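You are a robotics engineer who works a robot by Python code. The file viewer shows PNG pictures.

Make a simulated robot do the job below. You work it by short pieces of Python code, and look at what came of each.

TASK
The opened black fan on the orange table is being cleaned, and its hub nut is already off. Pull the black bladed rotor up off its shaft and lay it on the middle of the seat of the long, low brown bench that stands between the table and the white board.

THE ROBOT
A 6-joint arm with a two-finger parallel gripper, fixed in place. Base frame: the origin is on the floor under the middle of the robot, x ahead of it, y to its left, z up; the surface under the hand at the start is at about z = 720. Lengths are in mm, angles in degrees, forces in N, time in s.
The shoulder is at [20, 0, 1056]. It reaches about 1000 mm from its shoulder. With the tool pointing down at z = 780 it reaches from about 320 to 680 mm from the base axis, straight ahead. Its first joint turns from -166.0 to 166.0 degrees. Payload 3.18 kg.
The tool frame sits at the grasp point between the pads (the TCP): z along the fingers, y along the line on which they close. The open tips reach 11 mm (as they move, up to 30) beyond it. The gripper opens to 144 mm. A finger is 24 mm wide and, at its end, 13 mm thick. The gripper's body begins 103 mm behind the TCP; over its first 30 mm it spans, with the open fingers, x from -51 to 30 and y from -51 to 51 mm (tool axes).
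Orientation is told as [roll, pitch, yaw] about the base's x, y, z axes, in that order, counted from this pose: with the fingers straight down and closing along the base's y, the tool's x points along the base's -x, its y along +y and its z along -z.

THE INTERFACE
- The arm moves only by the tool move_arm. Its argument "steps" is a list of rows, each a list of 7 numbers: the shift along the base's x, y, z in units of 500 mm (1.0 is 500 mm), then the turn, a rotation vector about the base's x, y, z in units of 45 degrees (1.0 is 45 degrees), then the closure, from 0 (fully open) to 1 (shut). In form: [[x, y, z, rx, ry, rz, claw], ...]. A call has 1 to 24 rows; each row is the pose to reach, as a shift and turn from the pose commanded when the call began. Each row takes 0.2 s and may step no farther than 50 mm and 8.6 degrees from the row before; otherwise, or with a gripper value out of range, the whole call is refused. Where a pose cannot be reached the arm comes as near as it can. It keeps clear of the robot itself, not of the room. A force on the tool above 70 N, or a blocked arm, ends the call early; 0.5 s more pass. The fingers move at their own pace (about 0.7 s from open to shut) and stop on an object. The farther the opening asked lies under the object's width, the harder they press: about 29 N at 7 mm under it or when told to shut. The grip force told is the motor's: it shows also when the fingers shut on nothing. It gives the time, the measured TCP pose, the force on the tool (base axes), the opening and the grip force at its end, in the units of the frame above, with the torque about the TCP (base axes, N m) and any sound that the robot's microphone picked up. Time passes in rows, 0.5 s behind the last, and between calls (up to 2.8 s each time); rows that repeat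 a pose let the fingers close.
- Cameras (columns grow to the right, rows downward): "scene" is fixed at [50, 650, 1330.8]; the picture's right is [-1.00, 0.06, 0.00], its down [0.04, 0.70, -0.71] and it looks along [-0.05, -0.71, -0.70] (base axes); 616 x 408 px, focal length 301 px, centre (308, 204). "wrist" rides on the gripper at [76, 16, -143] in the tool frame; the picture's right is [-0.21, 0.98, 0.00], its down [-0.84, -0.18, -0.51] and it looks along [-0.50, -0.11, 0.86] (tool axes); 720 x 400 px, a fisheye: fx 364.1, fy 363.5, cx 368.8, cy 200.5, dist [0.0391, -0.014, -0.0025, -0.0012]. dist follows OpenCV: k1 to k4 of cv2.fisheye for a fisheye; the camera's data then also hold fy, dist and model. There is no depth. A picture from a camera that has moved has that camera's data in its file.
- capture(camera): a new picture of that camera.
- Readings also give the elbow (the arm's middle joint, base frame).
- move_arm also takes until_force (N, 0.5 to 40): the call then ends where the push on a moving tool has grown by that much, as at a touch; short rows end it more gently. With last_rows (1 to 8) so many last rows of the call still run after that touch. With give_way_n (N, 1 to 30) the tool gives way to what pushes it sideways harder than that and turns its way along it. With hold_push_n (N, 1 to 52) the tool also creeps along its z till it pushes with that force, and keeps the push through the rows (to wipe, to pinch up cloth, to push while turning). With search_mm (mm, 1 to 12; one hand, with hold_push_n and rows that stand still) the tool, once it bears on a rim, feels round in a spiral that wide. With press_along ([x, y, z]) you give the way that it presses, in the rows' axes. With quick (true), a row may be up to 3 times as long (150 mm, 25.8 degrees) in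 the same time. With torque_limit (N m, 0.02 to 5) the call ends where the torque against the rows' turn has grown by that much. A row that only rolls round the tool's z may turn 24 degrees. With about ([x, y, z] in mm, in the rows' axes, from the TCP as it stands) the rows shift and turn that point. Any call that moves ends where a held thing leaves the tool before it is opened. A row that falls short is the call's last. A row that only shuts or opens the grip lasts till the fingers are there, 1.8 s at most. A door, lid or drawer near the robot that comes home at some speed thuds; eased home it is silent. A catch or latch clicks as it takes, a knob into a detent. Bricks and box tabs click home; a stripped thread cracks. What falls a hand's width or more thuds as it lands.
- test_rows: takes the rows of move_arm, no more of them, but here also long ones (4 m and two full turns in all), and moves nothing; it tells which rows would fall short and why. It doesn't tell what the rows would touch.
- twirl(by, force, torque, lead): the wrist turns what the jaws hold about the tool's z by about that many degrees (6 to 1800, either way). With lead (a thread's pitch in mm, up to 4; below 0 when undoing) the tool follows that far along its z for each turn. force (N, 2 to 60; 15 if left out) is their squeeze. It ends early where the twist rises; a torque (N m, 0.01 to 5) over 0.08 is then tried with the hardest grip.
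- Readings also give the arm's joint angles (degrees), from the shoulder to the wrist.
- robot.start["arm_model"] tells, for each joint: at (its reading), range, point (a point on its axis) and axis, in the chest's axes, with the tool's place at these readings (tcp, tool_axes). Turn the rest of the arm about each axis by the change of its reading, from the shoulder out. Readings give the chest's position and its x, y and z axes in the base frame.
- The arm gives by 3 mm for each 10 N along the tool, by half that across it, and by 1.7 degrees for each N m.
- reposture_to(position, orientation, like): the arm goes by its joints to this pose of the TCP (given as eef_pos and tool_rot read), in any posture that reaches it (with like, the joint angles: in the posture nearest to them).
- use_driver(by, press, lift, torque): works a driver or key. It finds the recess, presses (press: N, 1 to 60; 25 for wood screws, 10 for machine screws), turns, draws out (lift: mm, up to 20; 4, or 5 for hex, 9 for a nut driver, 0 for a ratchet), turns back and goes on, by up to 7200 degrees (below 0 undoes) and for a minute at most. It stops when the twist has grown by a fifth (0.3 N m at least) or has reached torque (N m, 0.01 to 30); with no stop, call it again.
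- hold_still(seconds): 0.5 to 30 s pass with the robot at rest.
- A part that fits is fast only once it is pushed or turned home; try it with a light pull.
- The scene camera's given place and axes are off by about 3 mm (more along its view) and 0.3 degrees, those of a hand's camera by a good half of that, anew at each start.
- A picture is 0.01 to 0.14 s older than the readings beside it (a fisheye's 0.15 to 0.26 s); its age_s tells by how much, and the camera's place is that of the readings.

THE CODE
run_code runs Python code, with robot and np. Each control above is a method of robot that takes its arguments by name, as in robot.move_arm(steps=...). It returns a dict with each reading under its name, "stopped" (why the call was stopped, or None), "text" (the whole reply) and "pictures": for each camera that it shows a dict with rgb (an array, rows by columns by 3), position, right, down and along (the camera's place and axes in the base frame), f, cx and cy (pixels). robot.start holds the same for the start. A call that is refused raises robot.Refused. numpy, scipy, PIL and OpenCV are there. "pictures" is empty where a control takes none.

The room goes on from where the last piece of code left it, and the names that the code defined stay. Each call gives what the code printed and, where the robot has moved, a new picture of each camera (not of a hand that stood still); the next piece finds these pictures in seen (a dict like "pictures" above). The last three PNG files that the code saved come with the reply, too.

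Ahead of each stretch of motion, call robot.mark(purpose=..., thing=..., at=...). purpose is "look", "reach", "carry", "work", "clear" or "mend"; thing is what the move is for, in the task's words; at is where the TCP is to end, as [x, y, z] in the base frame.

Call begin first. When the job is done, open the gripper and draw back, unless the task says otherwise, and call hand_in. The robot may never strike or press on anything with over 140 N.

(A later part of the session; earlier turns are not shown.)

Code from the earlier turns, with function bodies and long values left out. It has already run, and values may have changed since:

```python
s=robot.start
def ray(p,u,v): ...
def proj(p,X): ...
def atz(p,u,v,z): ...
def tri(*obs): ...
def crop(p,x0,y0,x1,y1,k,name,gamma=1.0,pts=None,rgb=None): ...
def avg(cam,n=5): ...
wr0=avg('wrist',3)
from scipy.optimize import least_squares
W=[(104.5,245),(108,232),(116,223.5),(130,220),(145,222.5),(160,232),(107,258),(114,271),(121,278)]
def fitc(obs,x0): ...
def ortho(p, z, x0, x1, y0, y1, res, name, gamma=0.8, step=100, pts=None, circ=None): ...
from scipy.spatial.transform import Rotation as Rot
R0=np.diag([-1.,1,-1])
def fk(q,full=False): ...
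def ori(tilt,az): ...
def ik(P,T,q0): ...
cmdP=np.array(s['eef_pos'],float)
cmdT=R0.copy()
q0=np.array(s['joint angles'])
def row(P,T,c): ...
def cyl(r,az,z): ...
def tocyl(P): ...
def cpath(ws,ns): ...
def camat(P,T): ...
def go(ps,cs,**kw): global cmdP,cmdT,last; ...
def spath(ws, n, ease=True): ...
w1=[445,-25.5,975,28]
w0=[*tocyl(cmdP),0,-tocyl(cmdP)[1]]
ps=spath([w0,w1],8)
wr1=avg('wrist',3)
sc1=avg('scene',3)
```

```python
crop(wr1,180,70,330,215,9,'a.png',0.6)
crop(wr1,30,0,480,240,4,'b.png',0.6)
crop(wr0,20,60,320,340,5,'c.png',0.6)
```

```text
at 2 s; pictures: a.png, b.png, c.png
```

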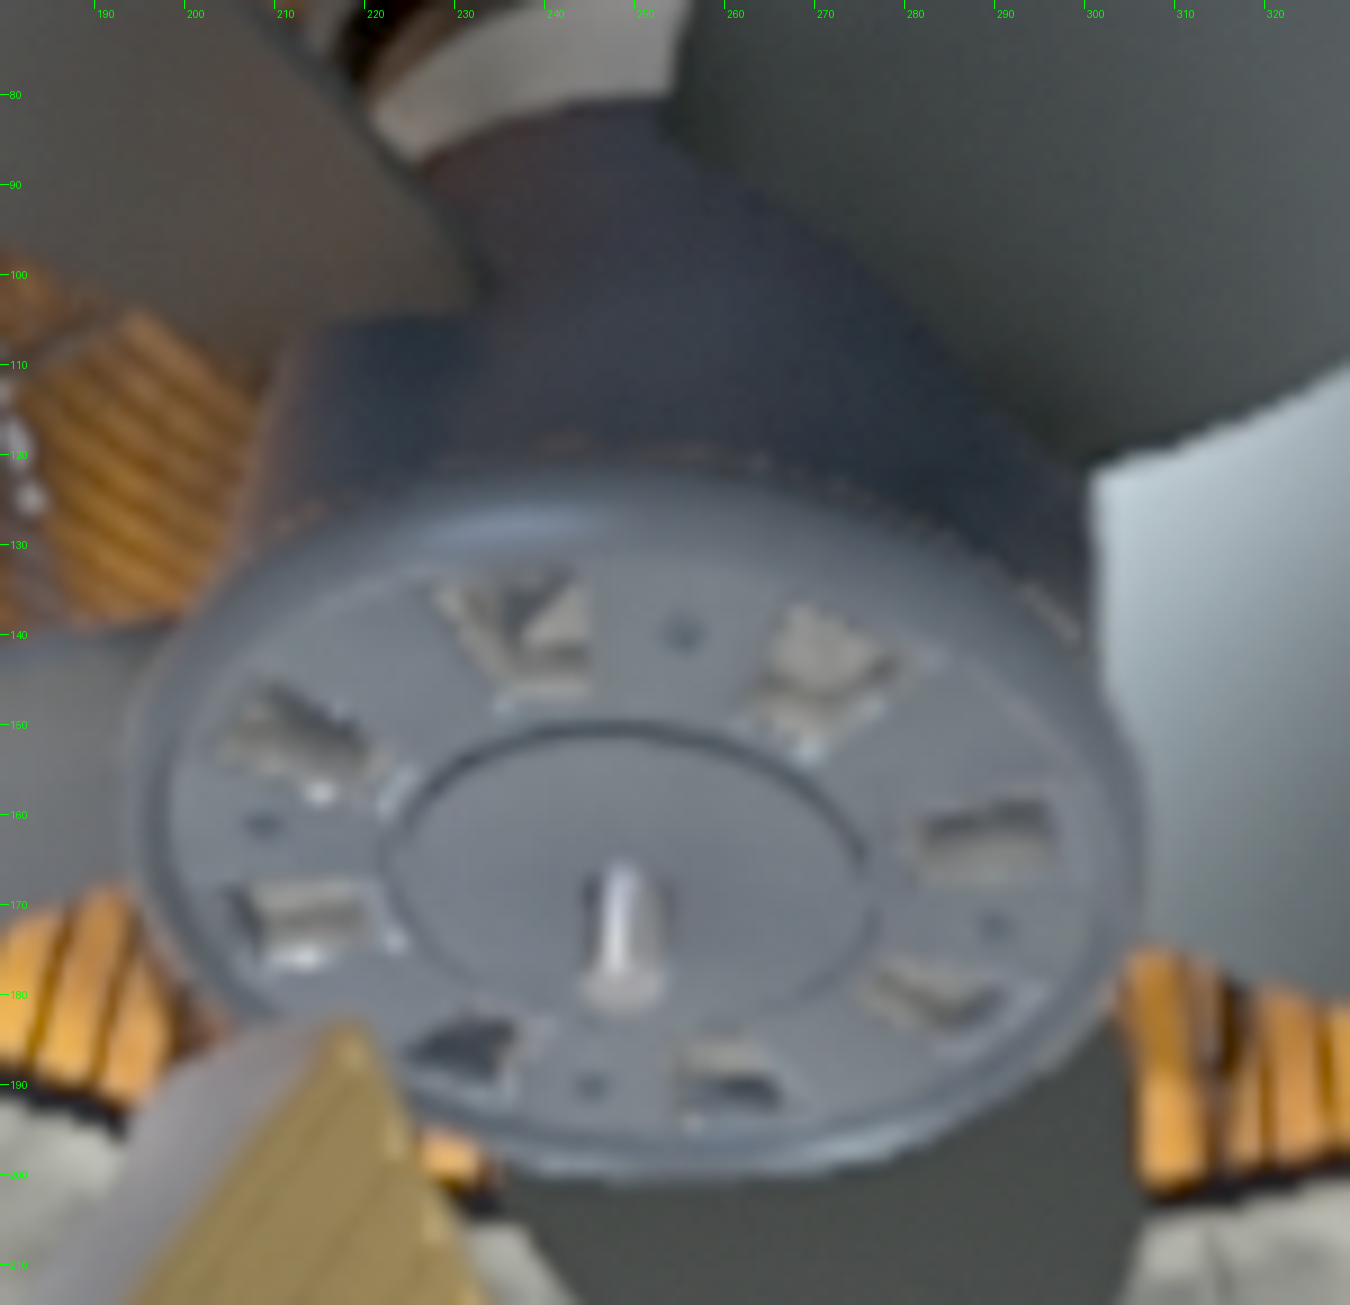

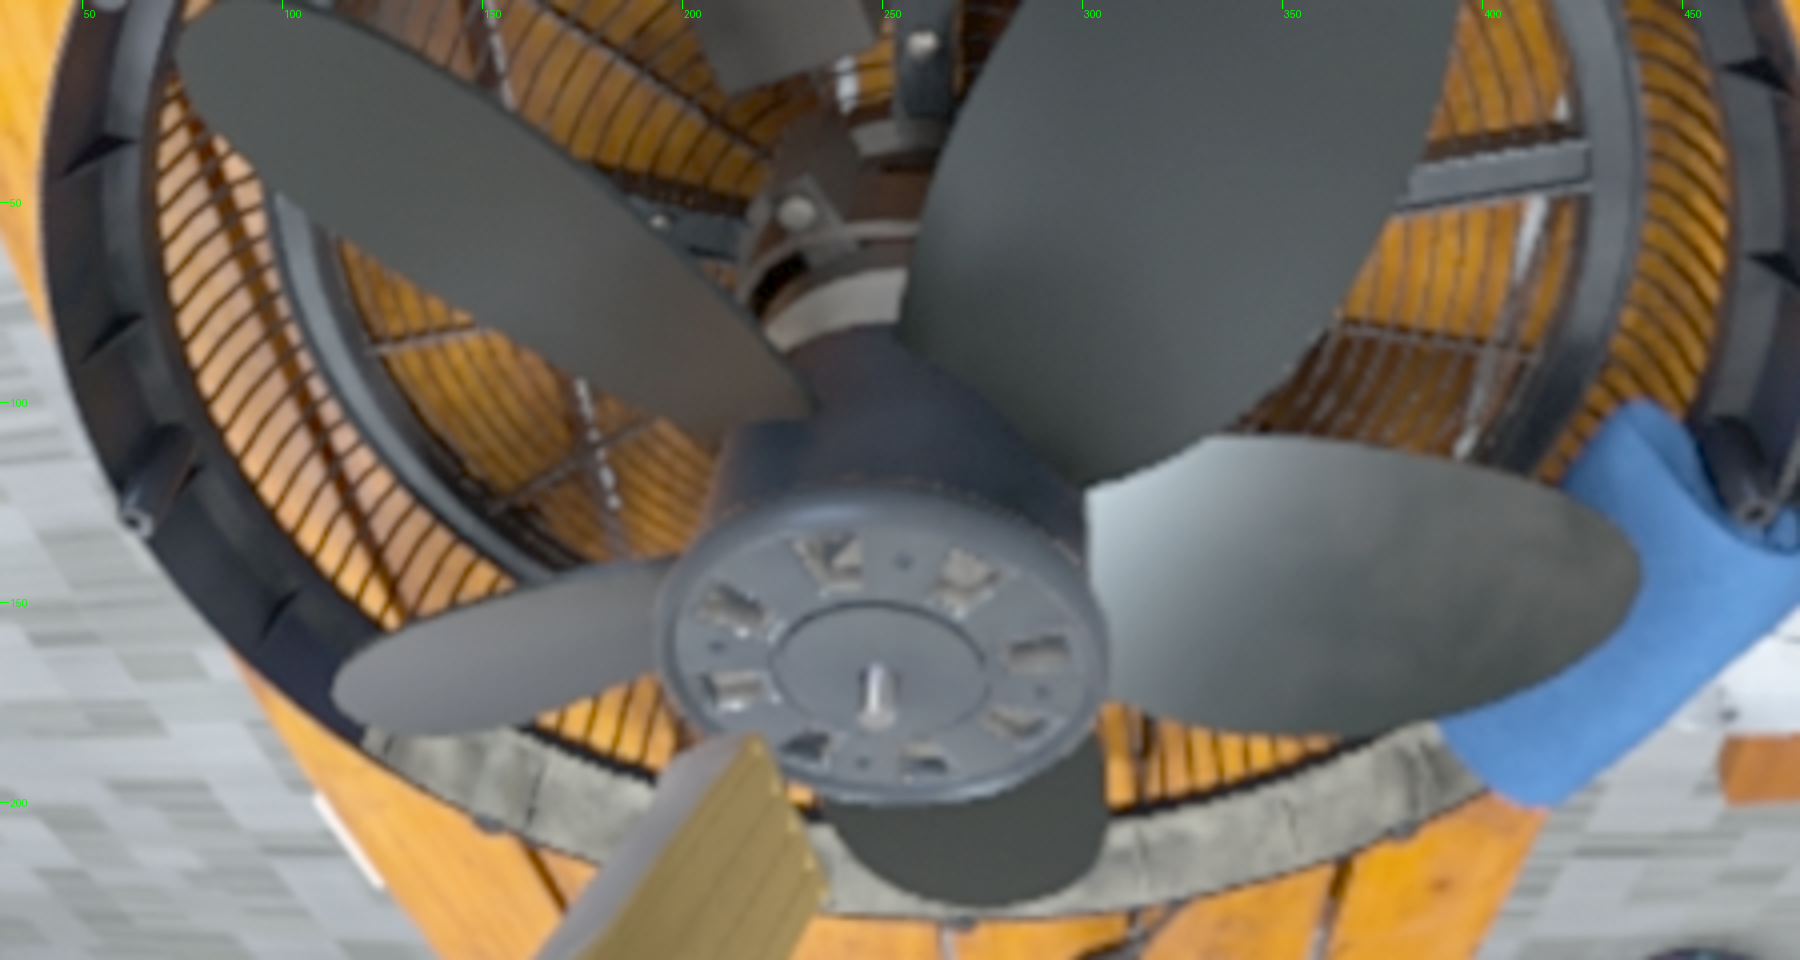

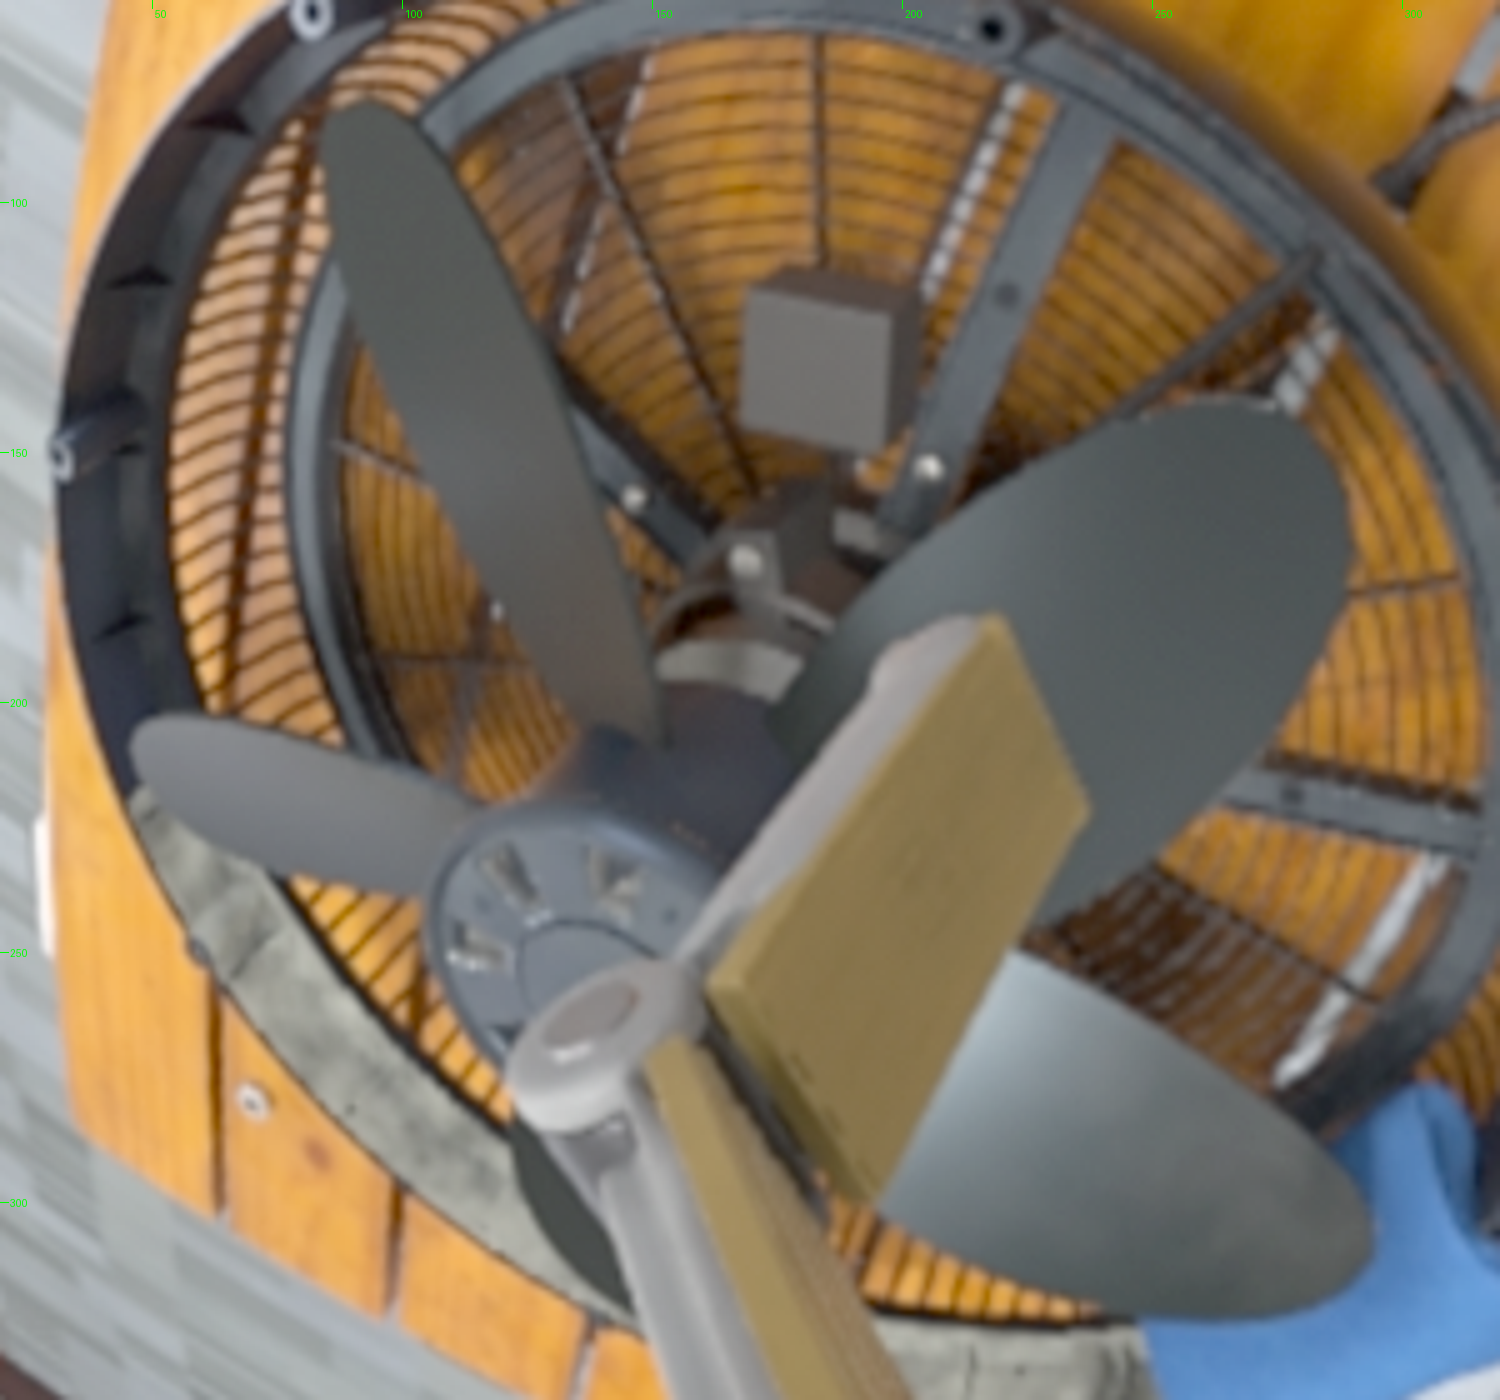

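```python
def Tof(r): return Rot.from_euler('xyz',r['tool_rot'],degrees=True).as_matrix()@R0
def adj(p,e):
    q=dict(p);A=np.array([p['right'],p['down'],p['along']]).T
    B=A@Rot.from_rotvec(e[3:],degrees=True).as_matrix()
    q['position']=p['position']+A@e[:3];q['right'],q['down'],q['along']=B.T
    return q
M={'dot1':[('w0',115.8,240.3),('w1',208.7,161)],'dot2':[('w0',153.5,242.5),('w1',255.2,140)],
'scr':[('w0',168.5,171.3),('w1',228.3,52),('s',189.3,131)],'scr2':[('w0',205,152.8),('w1',260,10)],'scr3':[('w0',146.2,158.8),('w1',194,54.5),('s',199,132)],
'boss':[('w0',32,151),('w1',63,129.5),('s',222.5,97)],'boss2':[('w0',59,250),('w1',151.5,205.5),('s',186,91)],'boss3':[('w0',319.5,305),('w1',467.5,127.5)],
'boss4':[('w0',82,62),('s',234,115.5)],
'knot3':[('w0',453,301.5),('w1',568.5,80)],'shaft':[('w1',248.7,179.5),('s',165.8,98)],
'knot':[('s',63.5,292),('w0',474,224)],'knot2':[('s',129,319.5),('w0',512,122)],'glove':[('s',107,312),('w0',506.5,155)],'tip':[('s',143.5,363),('w0',570,73.5)],
'corner':[('s',181,353),('w0',557,30.5)],'table':[('s',174,236),('w0',522,50)],'tb':[('s',174,198),('w0',405,99)],'tb2':[('s',122,183),('w0',379,233),('w1',501,23)]}
raw={'s':sc1,'w0':wr0,'w1':wr1}
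def bundle():
    names=list(M)
    X0=np.array([tri(*[(raw[c],u,v) for c,u,v in M[n]])[0] for n in names])
    def f(x):
        cams={k:adj(p,x[:6] if k=='s' else x[6:12]) for k,p in raw.items()}
        X=x[12:].reshape(-1,3);o=[]
        for n,P in zip(names,X):
            for c,u,v in M[n]: o+=list((proj(cams[c],P)[0]-[u,v])/0.6)
        return np.r_[o,x[:12]/np.array([3,3,5,.3,.3,.3,2,2,2,.2,.2,.2])]
    r=least_squares(f,np.r_[np.zeros(12),X0.ravel()],loss='soft_l1')
    print(r.x[:12],np.abs(r.fun).max())
    for n,P in zip(names,r.x[12:].reshape(-1,3)):print(n,P.round(1))
    return r.x[:6],r.x[6:12]
es,ew=bundle()
S1,W0,W1=adj(sc1,es),adj(wr0,ew),adj(wr1,ew)
Wb=[(194,152),(195.5,169),(204,182),(240,200),(260,200.5),(283,196),(302,183),(307,165),(302,147),(203,135)]
Sb=[(148.5,105),(156,97.8),(166,96.5),(175,96.7),(181.5,102),(179,107),(171,111),(161,112.3),(151,109.5)]
print(fitc([(S1,Sb),(W0,W),(W1,Wb)],[458,-320,871,55]))
```

```text
[ 2.7  -0.52  0.58  0.16  0.3  -0.06 -1.27  0.07 -3.33 -0.19  0.21  0.12] 4.201269231263893
dot1 [ 438.9 -382.1  841. ]
dot2 [ 439.  -306.6  861.7]
scr [ 395.6 -308.5  776.7]
scr2 [ 398.4 -274.7  734.9]
scr3 [ 381.  -358.9  742.7]
boss [ 299.2 -474.4  820.5]
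boss2 [ 447. -541.  819.]
boss3 [ 610.9 -175.   809.4]
boss4 [ 237.2 -329.8  819.4]
knot3 [1054.9   38.6  443.1]
shaft [ 443.4 -316.1  894.8]
knot [790.  106.4 453.1]
knot2 [556.2 207.7 444.7]
glove [622.1 187.  459.8]
tip [466.1 339.8 456.5]
corner [375.8 317.6 449.6]
table [355.7 127.  725. ]
tb [391.6 -18.9 725.7]
tb2 [564.7 -87.  734.1]
(array([ 456.8, -333.7,  865.4,   53.1]), array([-0.4, -1.9, -0.8, -0.6,  0.7, -0.4, -0.8, -0.6,  0.4,  1.1,  2.7,  1.4, -0.8, -2.4, -1.8, -0.3, -1.4, -1.2,  0.9,  1.3,  0. , -2.1, -1.4,
       -1. ,  0.6,  2.9, -0.1, -2.4]))
at 2 s; pictures: none, as the robot has not moved
```

```python
from scipy.interpolate import CubicSpline
from scipy.spatial import cKDTree
def cv_(P,x0,y0,k): return np.array(P,float)/k+[x0-.5,y0-.5]
E1={1:[(812,410),(770,335),(700,265),(600,170),(500,100),(400,45),(300,5),(215,5),(180,40),(190,100),(260,180),(400,275),(500,330),(600,385),(710,450)],
0:[(900,320),(915,230),(955,125),(1020,0),(1460,0),(1440,100),(1395,215),(1330,325),(1260,400),(1170,460),(1090,490)],
4:[(1220,433),(1350,440),(1460,458),(1560,490),(1625,530),(1642,580),(1610,650),(1520,698),(1430,725),(1330,735),(1220,728),(1110,702)],
2:[(670,557),(560,575),(450,605),(370,640),(332,690),(370,730),(450,735),(540,715),(655,675)],
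3:[(825,805),(870,870),(930,897),(1000,907),(1070,880),(1105,810),(1100,740)]}
E0={1:[(663,735),(650,640),(610,510),(560,370),(500,240),(440,145),(365,100),(322,150),(335,260),(385,390),(450,520),(520,640),(570,730)],
0:[(775,705),(840,615),(940,520),(1060,445),(1160,408),(1250,397),(1325,450),(1354,550),(1330,650),(1260,760),(1160,850),(1050,920)],
4:[(1015,950),(1140,1015),(1280,1110),(1350,1185),(1372,1250),(1320,1305),(1220,1320),(1100,1305),(980,1265),(885,1212)],
2:[(480,803),(380,765),(280,730),(180,713),(132,745),(165,800),(260,855),(350,882),(425,897)],
3:[(510,1130),(530,1220),(580,1285),(630,1322)]}
ES={4:[(570,387),(470,383),(370,410),(270,470),(200,540),(175,590),(230,630),(350,620),(470,585),(580,535)],
0:[(590,480),(595,570),(640,650),(720,697),(790,700),(850,650),(850,580),(810,510)],
1:[(830,397),(1000,398),(1240,412),(1100,428)],2:[(1000,212),(830,330)],3:[(580,255),(480,270),(410,305),(385,350),(420,385)]}
OB=[(W1,{k:cv_(v,30,0,4) for k,v in E1.items()}),(W0,{k:cv_(v,20,60,5) for k,v in E0.items()}),(S1,{k:cv_(v,90,70,9) for k,v in ES.items()})]
rr=np.array([30,65,100,135,165,185,192,185,165,135,100,65,30.]);ww=np.array([-28,-40,-44,-42,-32,-16,0,16,32,42,44,40,28.])
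CP0=np.c_[rr,ww,830-ww*.5]
def outline(CP,n=300): return CubicSpline(np.arange(len(CP)),CP)(np.linspace(0,len(CP)-1,n))
def blade(O,c,phi): 
    return O@Rot.from_euler('z',phi,degrees=True).as_matrix().T+[c[0],c[1],0]
def sdist(q,P):
    i=cKDTree(q).query(P)[1].clip(1,len(q)-2);t=q[i+1]-q[i-1];t/=np.linalg.norm(t,axis=1)[:,None];d=P-q[i]
    return t[:,0]*d[:,1]-t[:,1]*d[:,0]
def fb(x):
    CP=x[3:].reshape(-1,3);O=outline(CP);o=[]
    for p,E in OB:
        for k,P in E.items(): o+=list(sdist(proj(p,blade(O,x[:2],x[2]+72*k)),P))
    D=CP-CP0
    return np.r_[o,0.03*D[:,:2].ravel(),0.15*np.diff(D,2,axis=0).ravel()]
rb=least_squares(fb,np.r_[454,-324,108,CP0.ravel()],loss='soft_l1')
print(rb.x[:3],np.std(rb.fun[:120]));CP=rb.x[3:].reshape(-1,3);print(CP)
pts=np.vstack([blade(outline(CP,60),rb.x[:2],rb.x[2]+72*k) for k in range(5)])
crop(wr1,30,0,480,240,4,'b.png',0.6,pts=proj(W1,pts));crop(sc1,90,70,250,180,9,'a.png',0.7,pts=proj(S1,pts))
```

```text
[ 453.18 -329.59  104.98] 0.7102182183357638
[[ 42.7  -22.66 840.39]
 [ 70.07 -36.28 844.72]
 [100.51 -39.84 843.66]
 [132.5  -37.63 839.42]
 [163.74 -27.3  832.94]
 [186.64 -12.47 826.32]
 [194.86   4.31 822.41]
 [193.24  20.53 814.48]
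 [176.86  32.7  812.74]
 [146.22  38.22 809.89]
 [110.84  37.61 809.46]
 [ 75.47  32.37 809.8 ]
 [ 40.77  21.1  817.76]]
at 2 s; pictures: b.png, a.png
```

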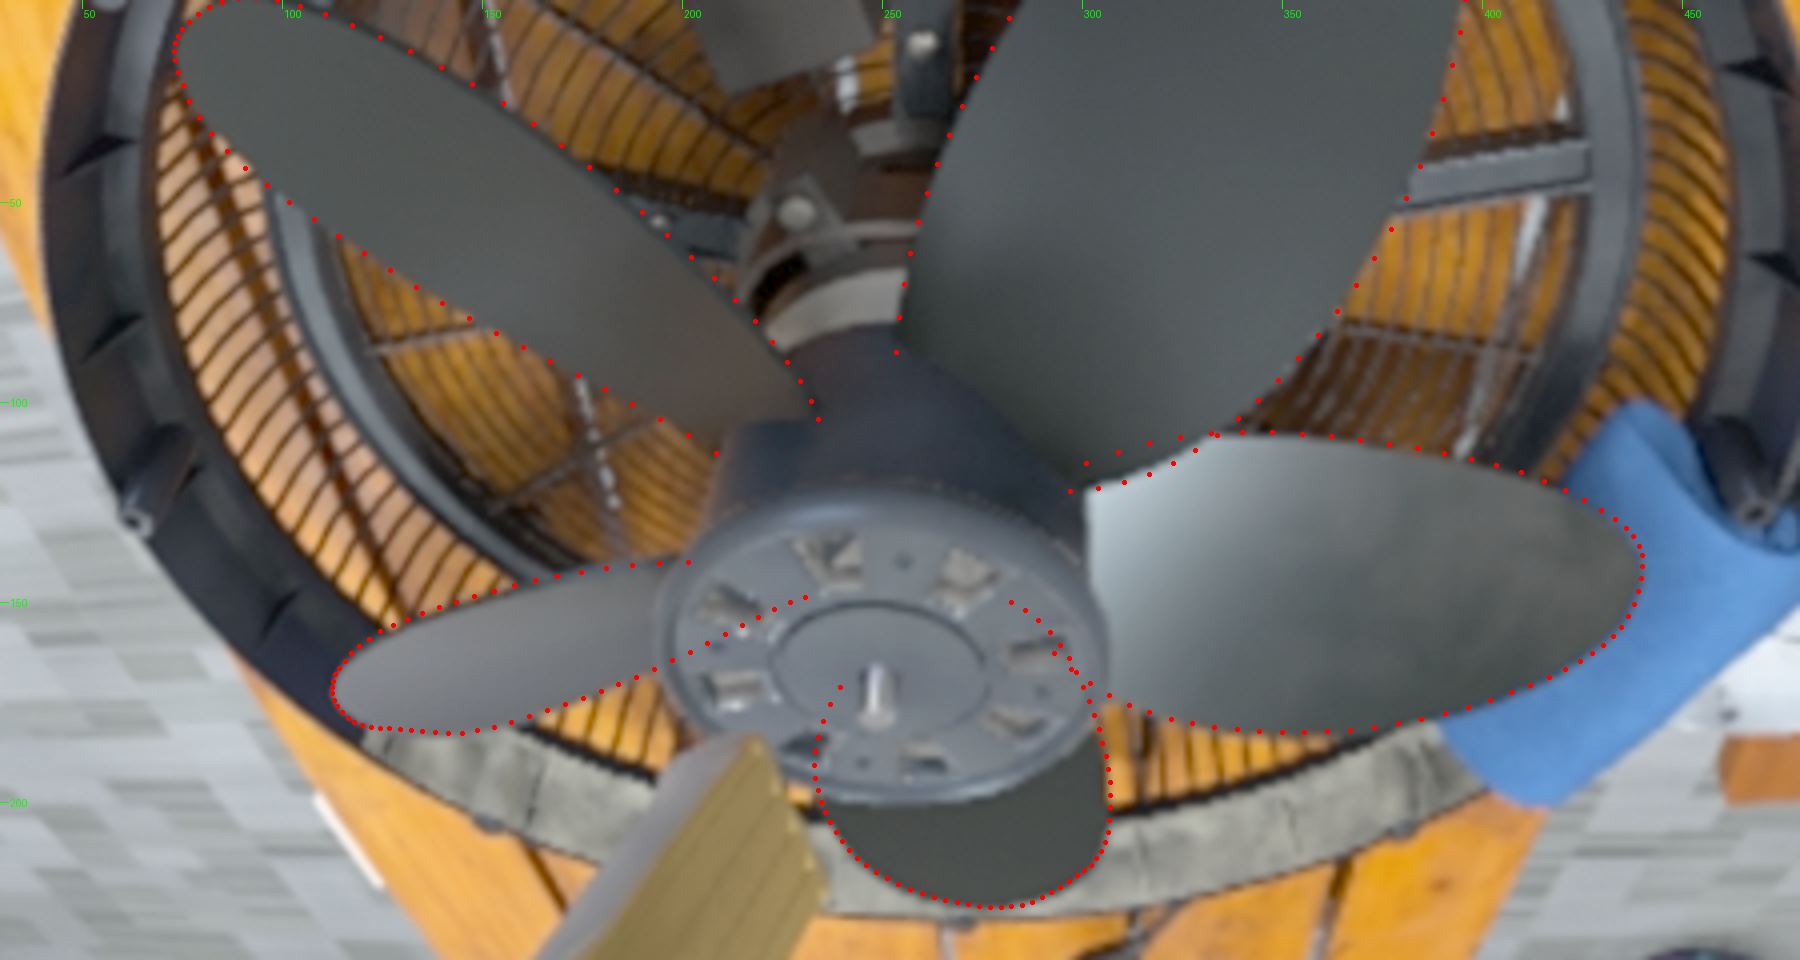

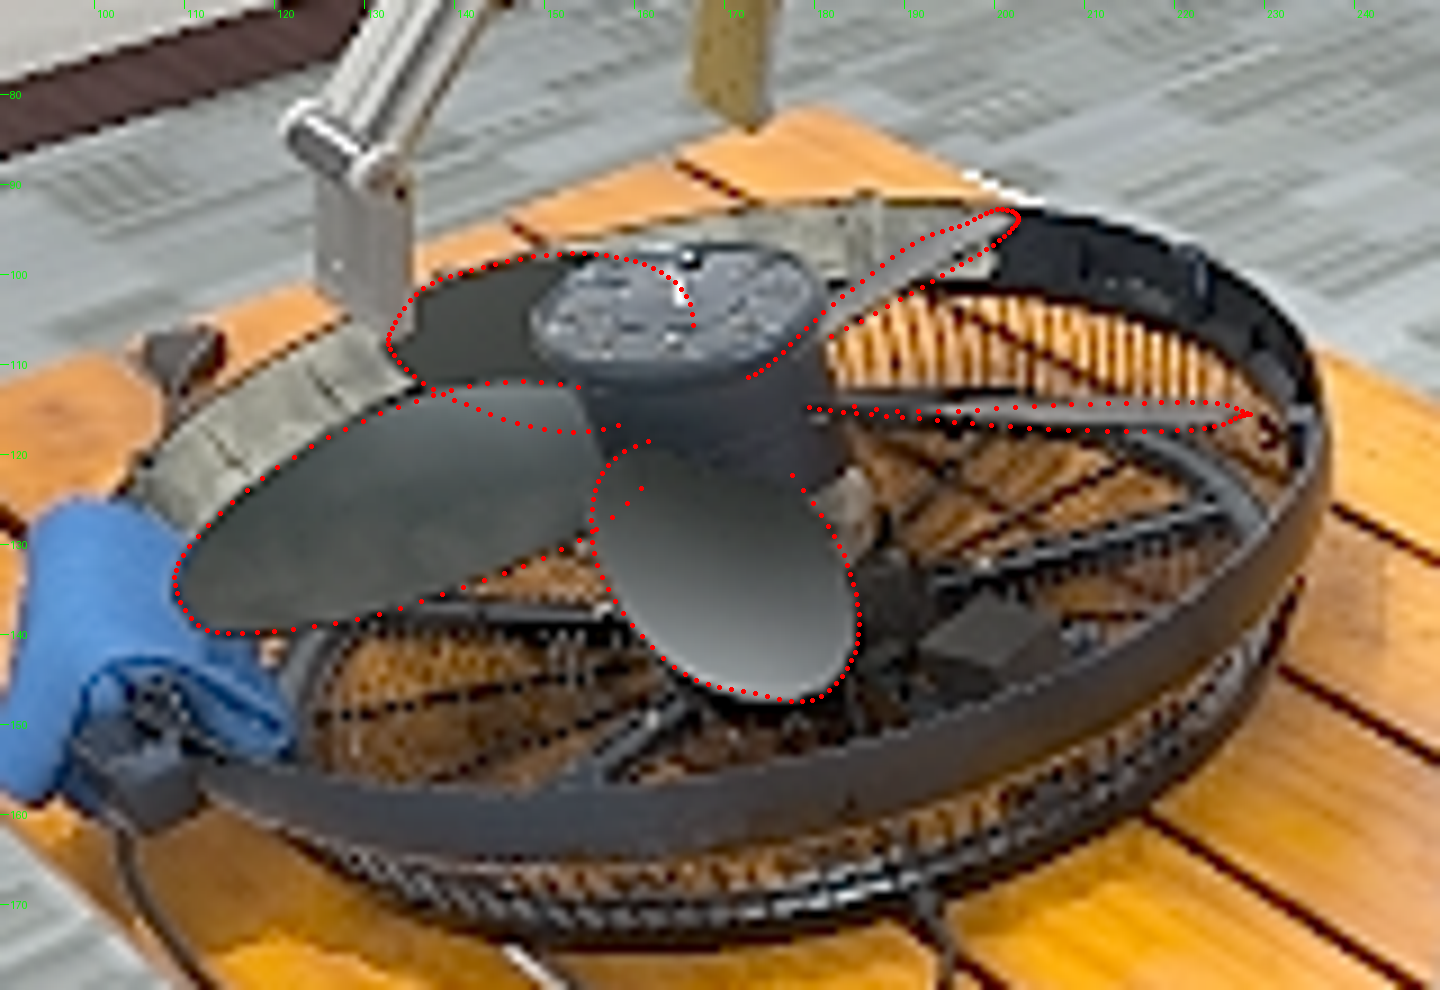

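```python
print(tocyl([453.2,-329.6,868]))
w2=[502,-37.2,912,42]
ps=spath([w1,[475,-33.5,950,36],w2],7)
t=robot.test_rows(steps=[row(P,T,0) for P,T in ps])['text'];print(t)
assert t.startswith('every')
robot.mark(purpose='reach',thing='black bladed rotor',at=[453,-330,867])
r=go(ps,0)
wr2=avg('wrist',3);sc2=avg('scene',3)
crop(wr2,250,0,500,180,6,'a.png',0.6)
crop(sc2,100,0,300,170,7,'b.png',0.7)
```

```text
[544.33 -37.27 868.  ]
every row is in reach
clock: 4.0
eef_pos: [421.3, -303.7, 912.0]
tool_rot: [0.2, -42.0, -37.2]
force: [0.0, 0.0, 0.7]
torque: [0.0, 0.0, 0.02]
gripper_width: 143.7
grasp_force: 0.0
joint angles: [37.3, 20.3, 0.0, 139.6, -0.7, -22.0, 0.5]
elbow: [156.5, -107.2, 1412.3]
joints allow a turn about the tool's z of: [170.0, -170.0]
chest position: [0.6, -0.1, 1056.0]
chest axes: [[1.0, 0.0, 0.0], [0.0, 1.0, 0.0], [0.0, 0.0, 1.0]]
at 4 s; pictures: scene, wrist, a.png, b.png
```

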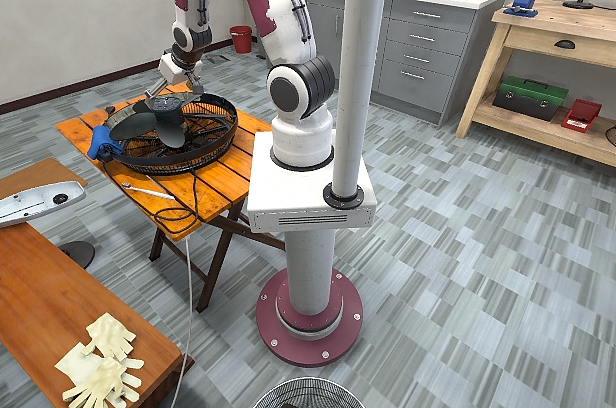

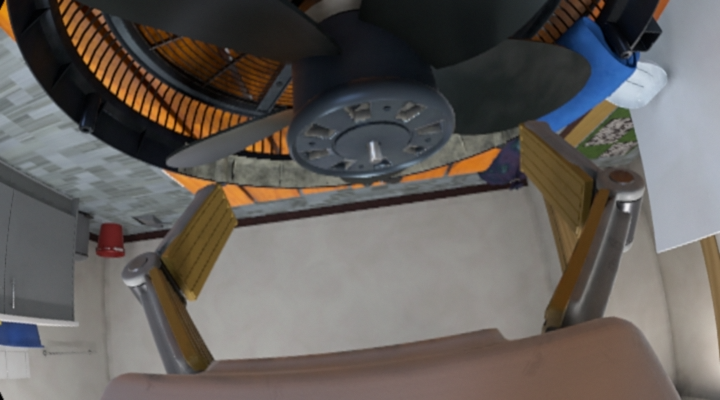

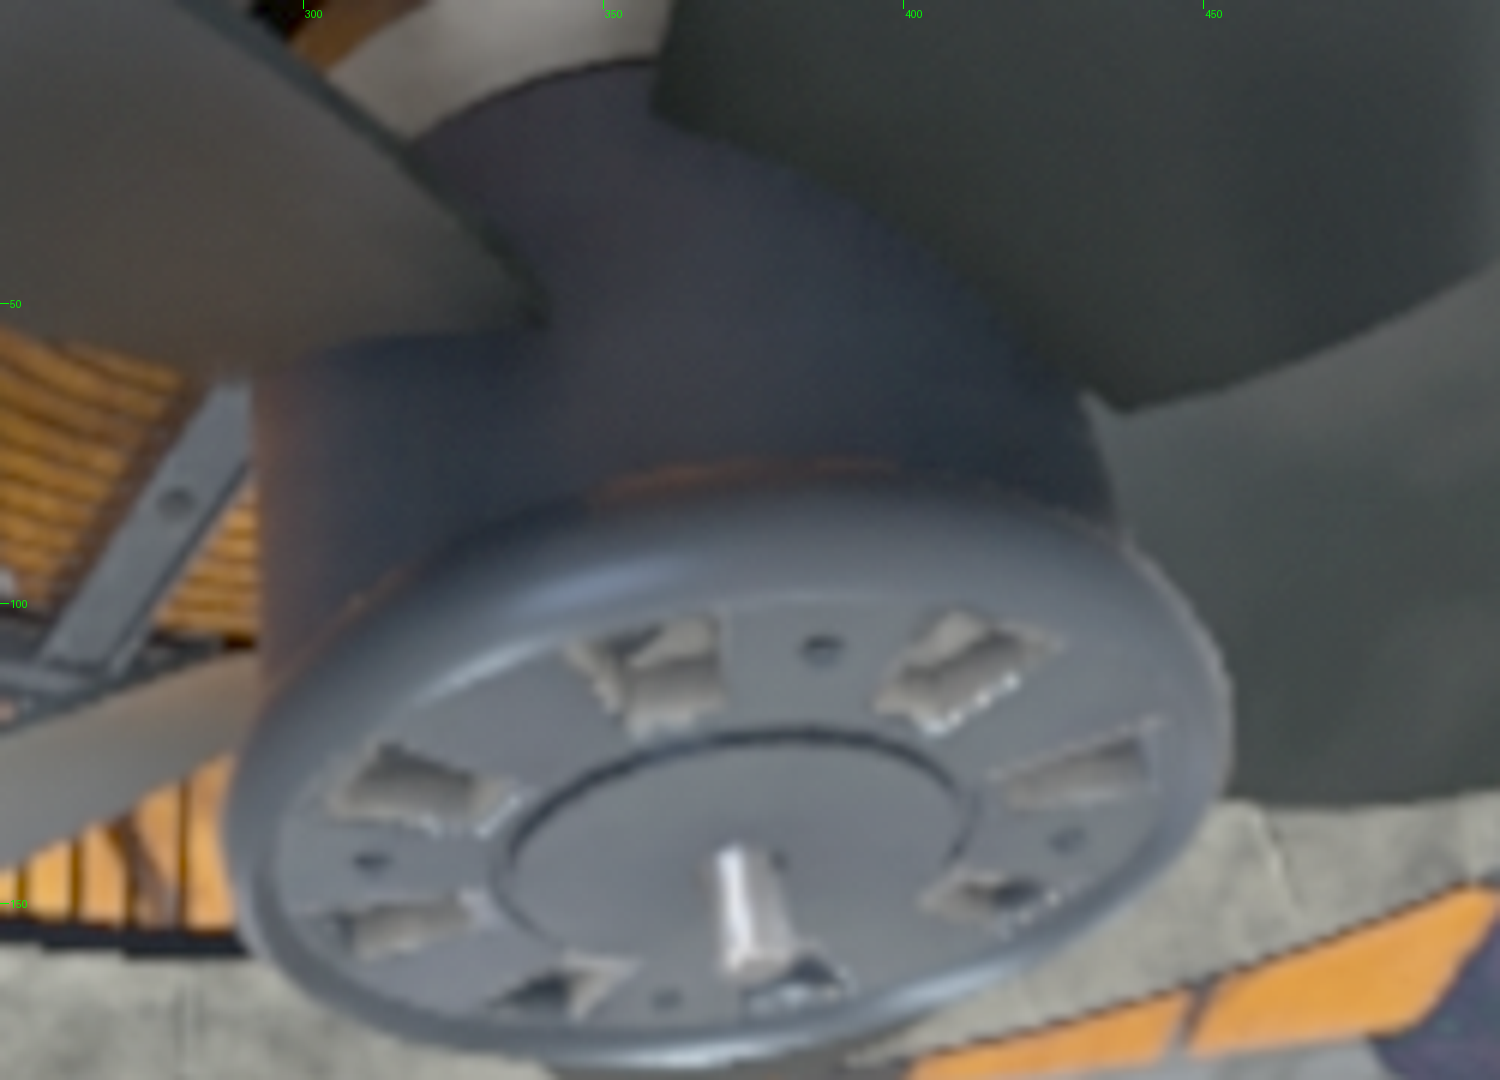

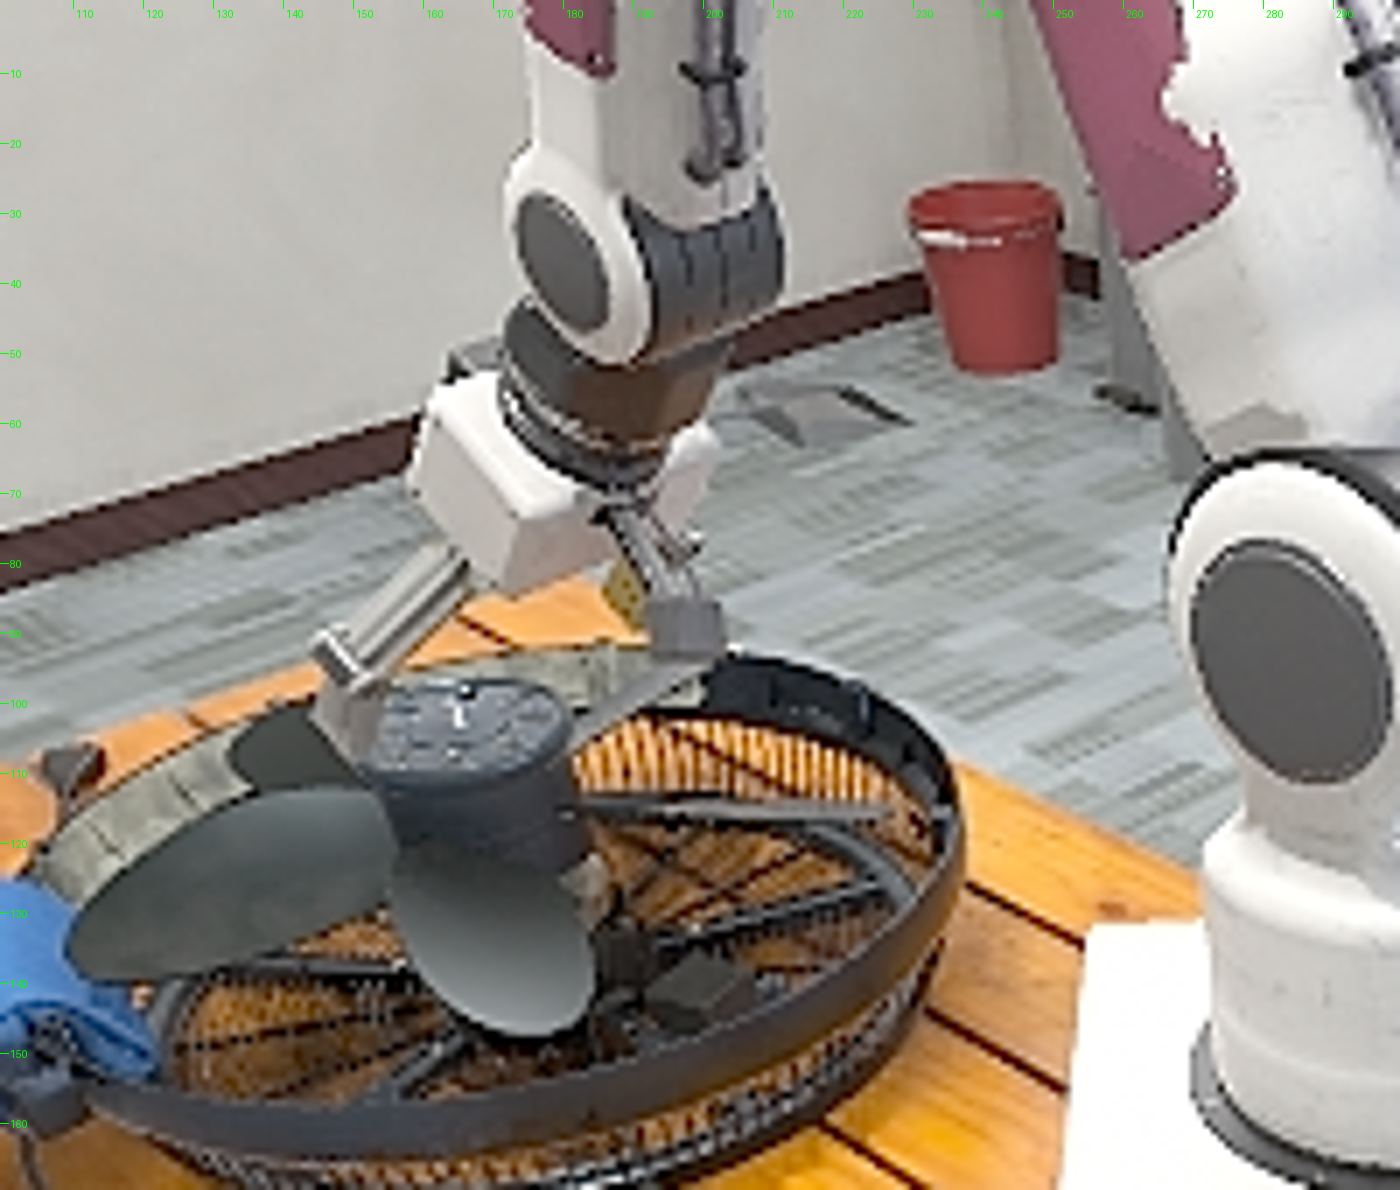

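```python
raw['w2']=wr2
c2=lambda X,Y:('w2',250+X/6-.5,Y/6-.5)
M['dot1'].append(c2(371,860));M['dot2'].append(c2(822,649))
M['dot3']=[('w1',290,172.2),c2(1068,840)];M['dot4']=[('w1',245.2,190.2),c2(667,999)]
M['shaft'].append(c2(756,964))
M['boss'].append(('w2',85,128));M['boss3'].append(('w2',627,54))
es,ew=bundle()
S1,W0,W1,W2=adj(sc1,es),adj(wr0,ew),adj(wr1,ew),adj(wr2,ew)
for n in('dot1','dot2','dot3','dot4'):print(n,tri(*[(raw[c],u,v) for c,u,v in M[n]]))
C=np.mean([tri(*[({'w0':W0,'w1':W1,'w2':W2}[c],u,v) for c,u,v in M[n]])[0] for n in('dot1','dot2','dot3','dot4')],0);print(C,tocyl(C))
def near_axis(p,u,v,C):
    o,d=ray(p,u,v);t=((C[:2]-o[:2])@d[:2])/(d[:2]@d[:2]);X=o+t*d;return round(float(np.linalg.norm(X[:2]-C[:2])),1),round(X[2],1)
def on_cyl(p,u,v,C,R):
    o,d=ray(p,u,v);t=((C[:2]-o[:2])@d[:2])/(d[:2]@d[:2]);m=np.linalg.norm((o+t*d)[:2]-C[:2]);t-=np.sqrt(R*R-m*m)/np.linalg.norm(d[:2]);return (o+t*d).round(1)
for X,Y in[(222,840),(1233,720),(255,500),(1105,470)]:print(near_axis(W2,*c2(X,Y)[1:],C))
print('bottom',on_cyl(W2,*c2(600,62)[1:],C,47),on_cyl(W1,245,80.5,C,47),'lip low',on_cyl(W2,*c2(720,462)[1:],C,51))
```

```text
[ 1.56  0.27  0.63 -0.07  0.56  0.04 -8.74  0.53  2.82  0.1   0.13  0.54] 6.411228643013658
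dot1 [ 422.  -358.4  862. ]
dot2 [ 433.6 -307.8  862.8]
scr [ 396.5 -320.4  764.2]
scr2 [ 397.5 -282.   728.9]
scr3 [ 381.2 -371.4  729.3]
boss [ 296.7 -492.1  806.2]
boss2 [ 448.2 -560.2  804.9]
boss3 [ 596.7 -179.3  814.6]
boss4 [ 235.  -341.1  808.2]
knot3 [1018.8   23.7  469.1]
shaft [ 452.2 -338.   876.6]
knot [797.6  99.3 436.4]
knot2 [560.6 203.7 429.8]
glove [627.4 182.2 444.6]
tip [470.  338.  442.9]
corner [378.4 316.1 436.3]
table [358.  122.2 714.5]
tb [393.5 -25.9 714.2]
tb2 [567.1 -93.6 724.9]
dot3 [ 482.6 -318.3  863.9]
dot4 [ 472.1 -369.8  862.9]
dot1 (array([ 425.2, -351.6,  864.9]), [0.4, 0.6, 1.0])
dot2 (array([ 436.1, -300.2,  865.9]), [0.2, 1.0, 0.9])
dot3 (array([ 486. , -311.4,  865.9]), [0.8, 0.8])
dot4 (array([ 475.7, -363.2,  865.2]), [1.1, 1.1])
[ 452.6  -338.73  862.88] [549.43 -38.06 862.88]
(50.8, np.float64(858.1))
(51.8, np.float64(864.7))
(45.1, np.float64(815.2))
(46.6, np.float64(831.5))
bottom [ 418.  -307.   797.7] [ 415.5 -309.9  801.7] lip low [ 417.5 -301.7  852.8]
at 4 s; pictures: none, as the robot has not moved
```

```python
crop(wr2,60,100,260,310,6,'a.png',0.55)
crop(wr2,500,20,700,250,6,'b.png',0.55)
P2=np.array(last['eef_pos']);T2=Tof(last)
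tips=np.array([P2+T2@[a,b,11] for b in(-71.85,71.85) for a in(12,-12)])
print(proj(wr2,tips));print(proj(W2,tips))
print(T2.T@(wr2['position']-P2), R0.T@(wr0['position']-s['eef_pos']))
```

```text
[[227.82 185.87]
 [245.06 224.82]
 [519.77 129.22]
 [520.74 174.34]]
[[241.17 186.21]
 [258.49 226.02]
 [537.41 126.96]
 [537.69 172.22]]
[  77.6    14.16 -142.22] [  76.    16.9 -141.4]
at 4 s; pictures: a.png, b.png
```

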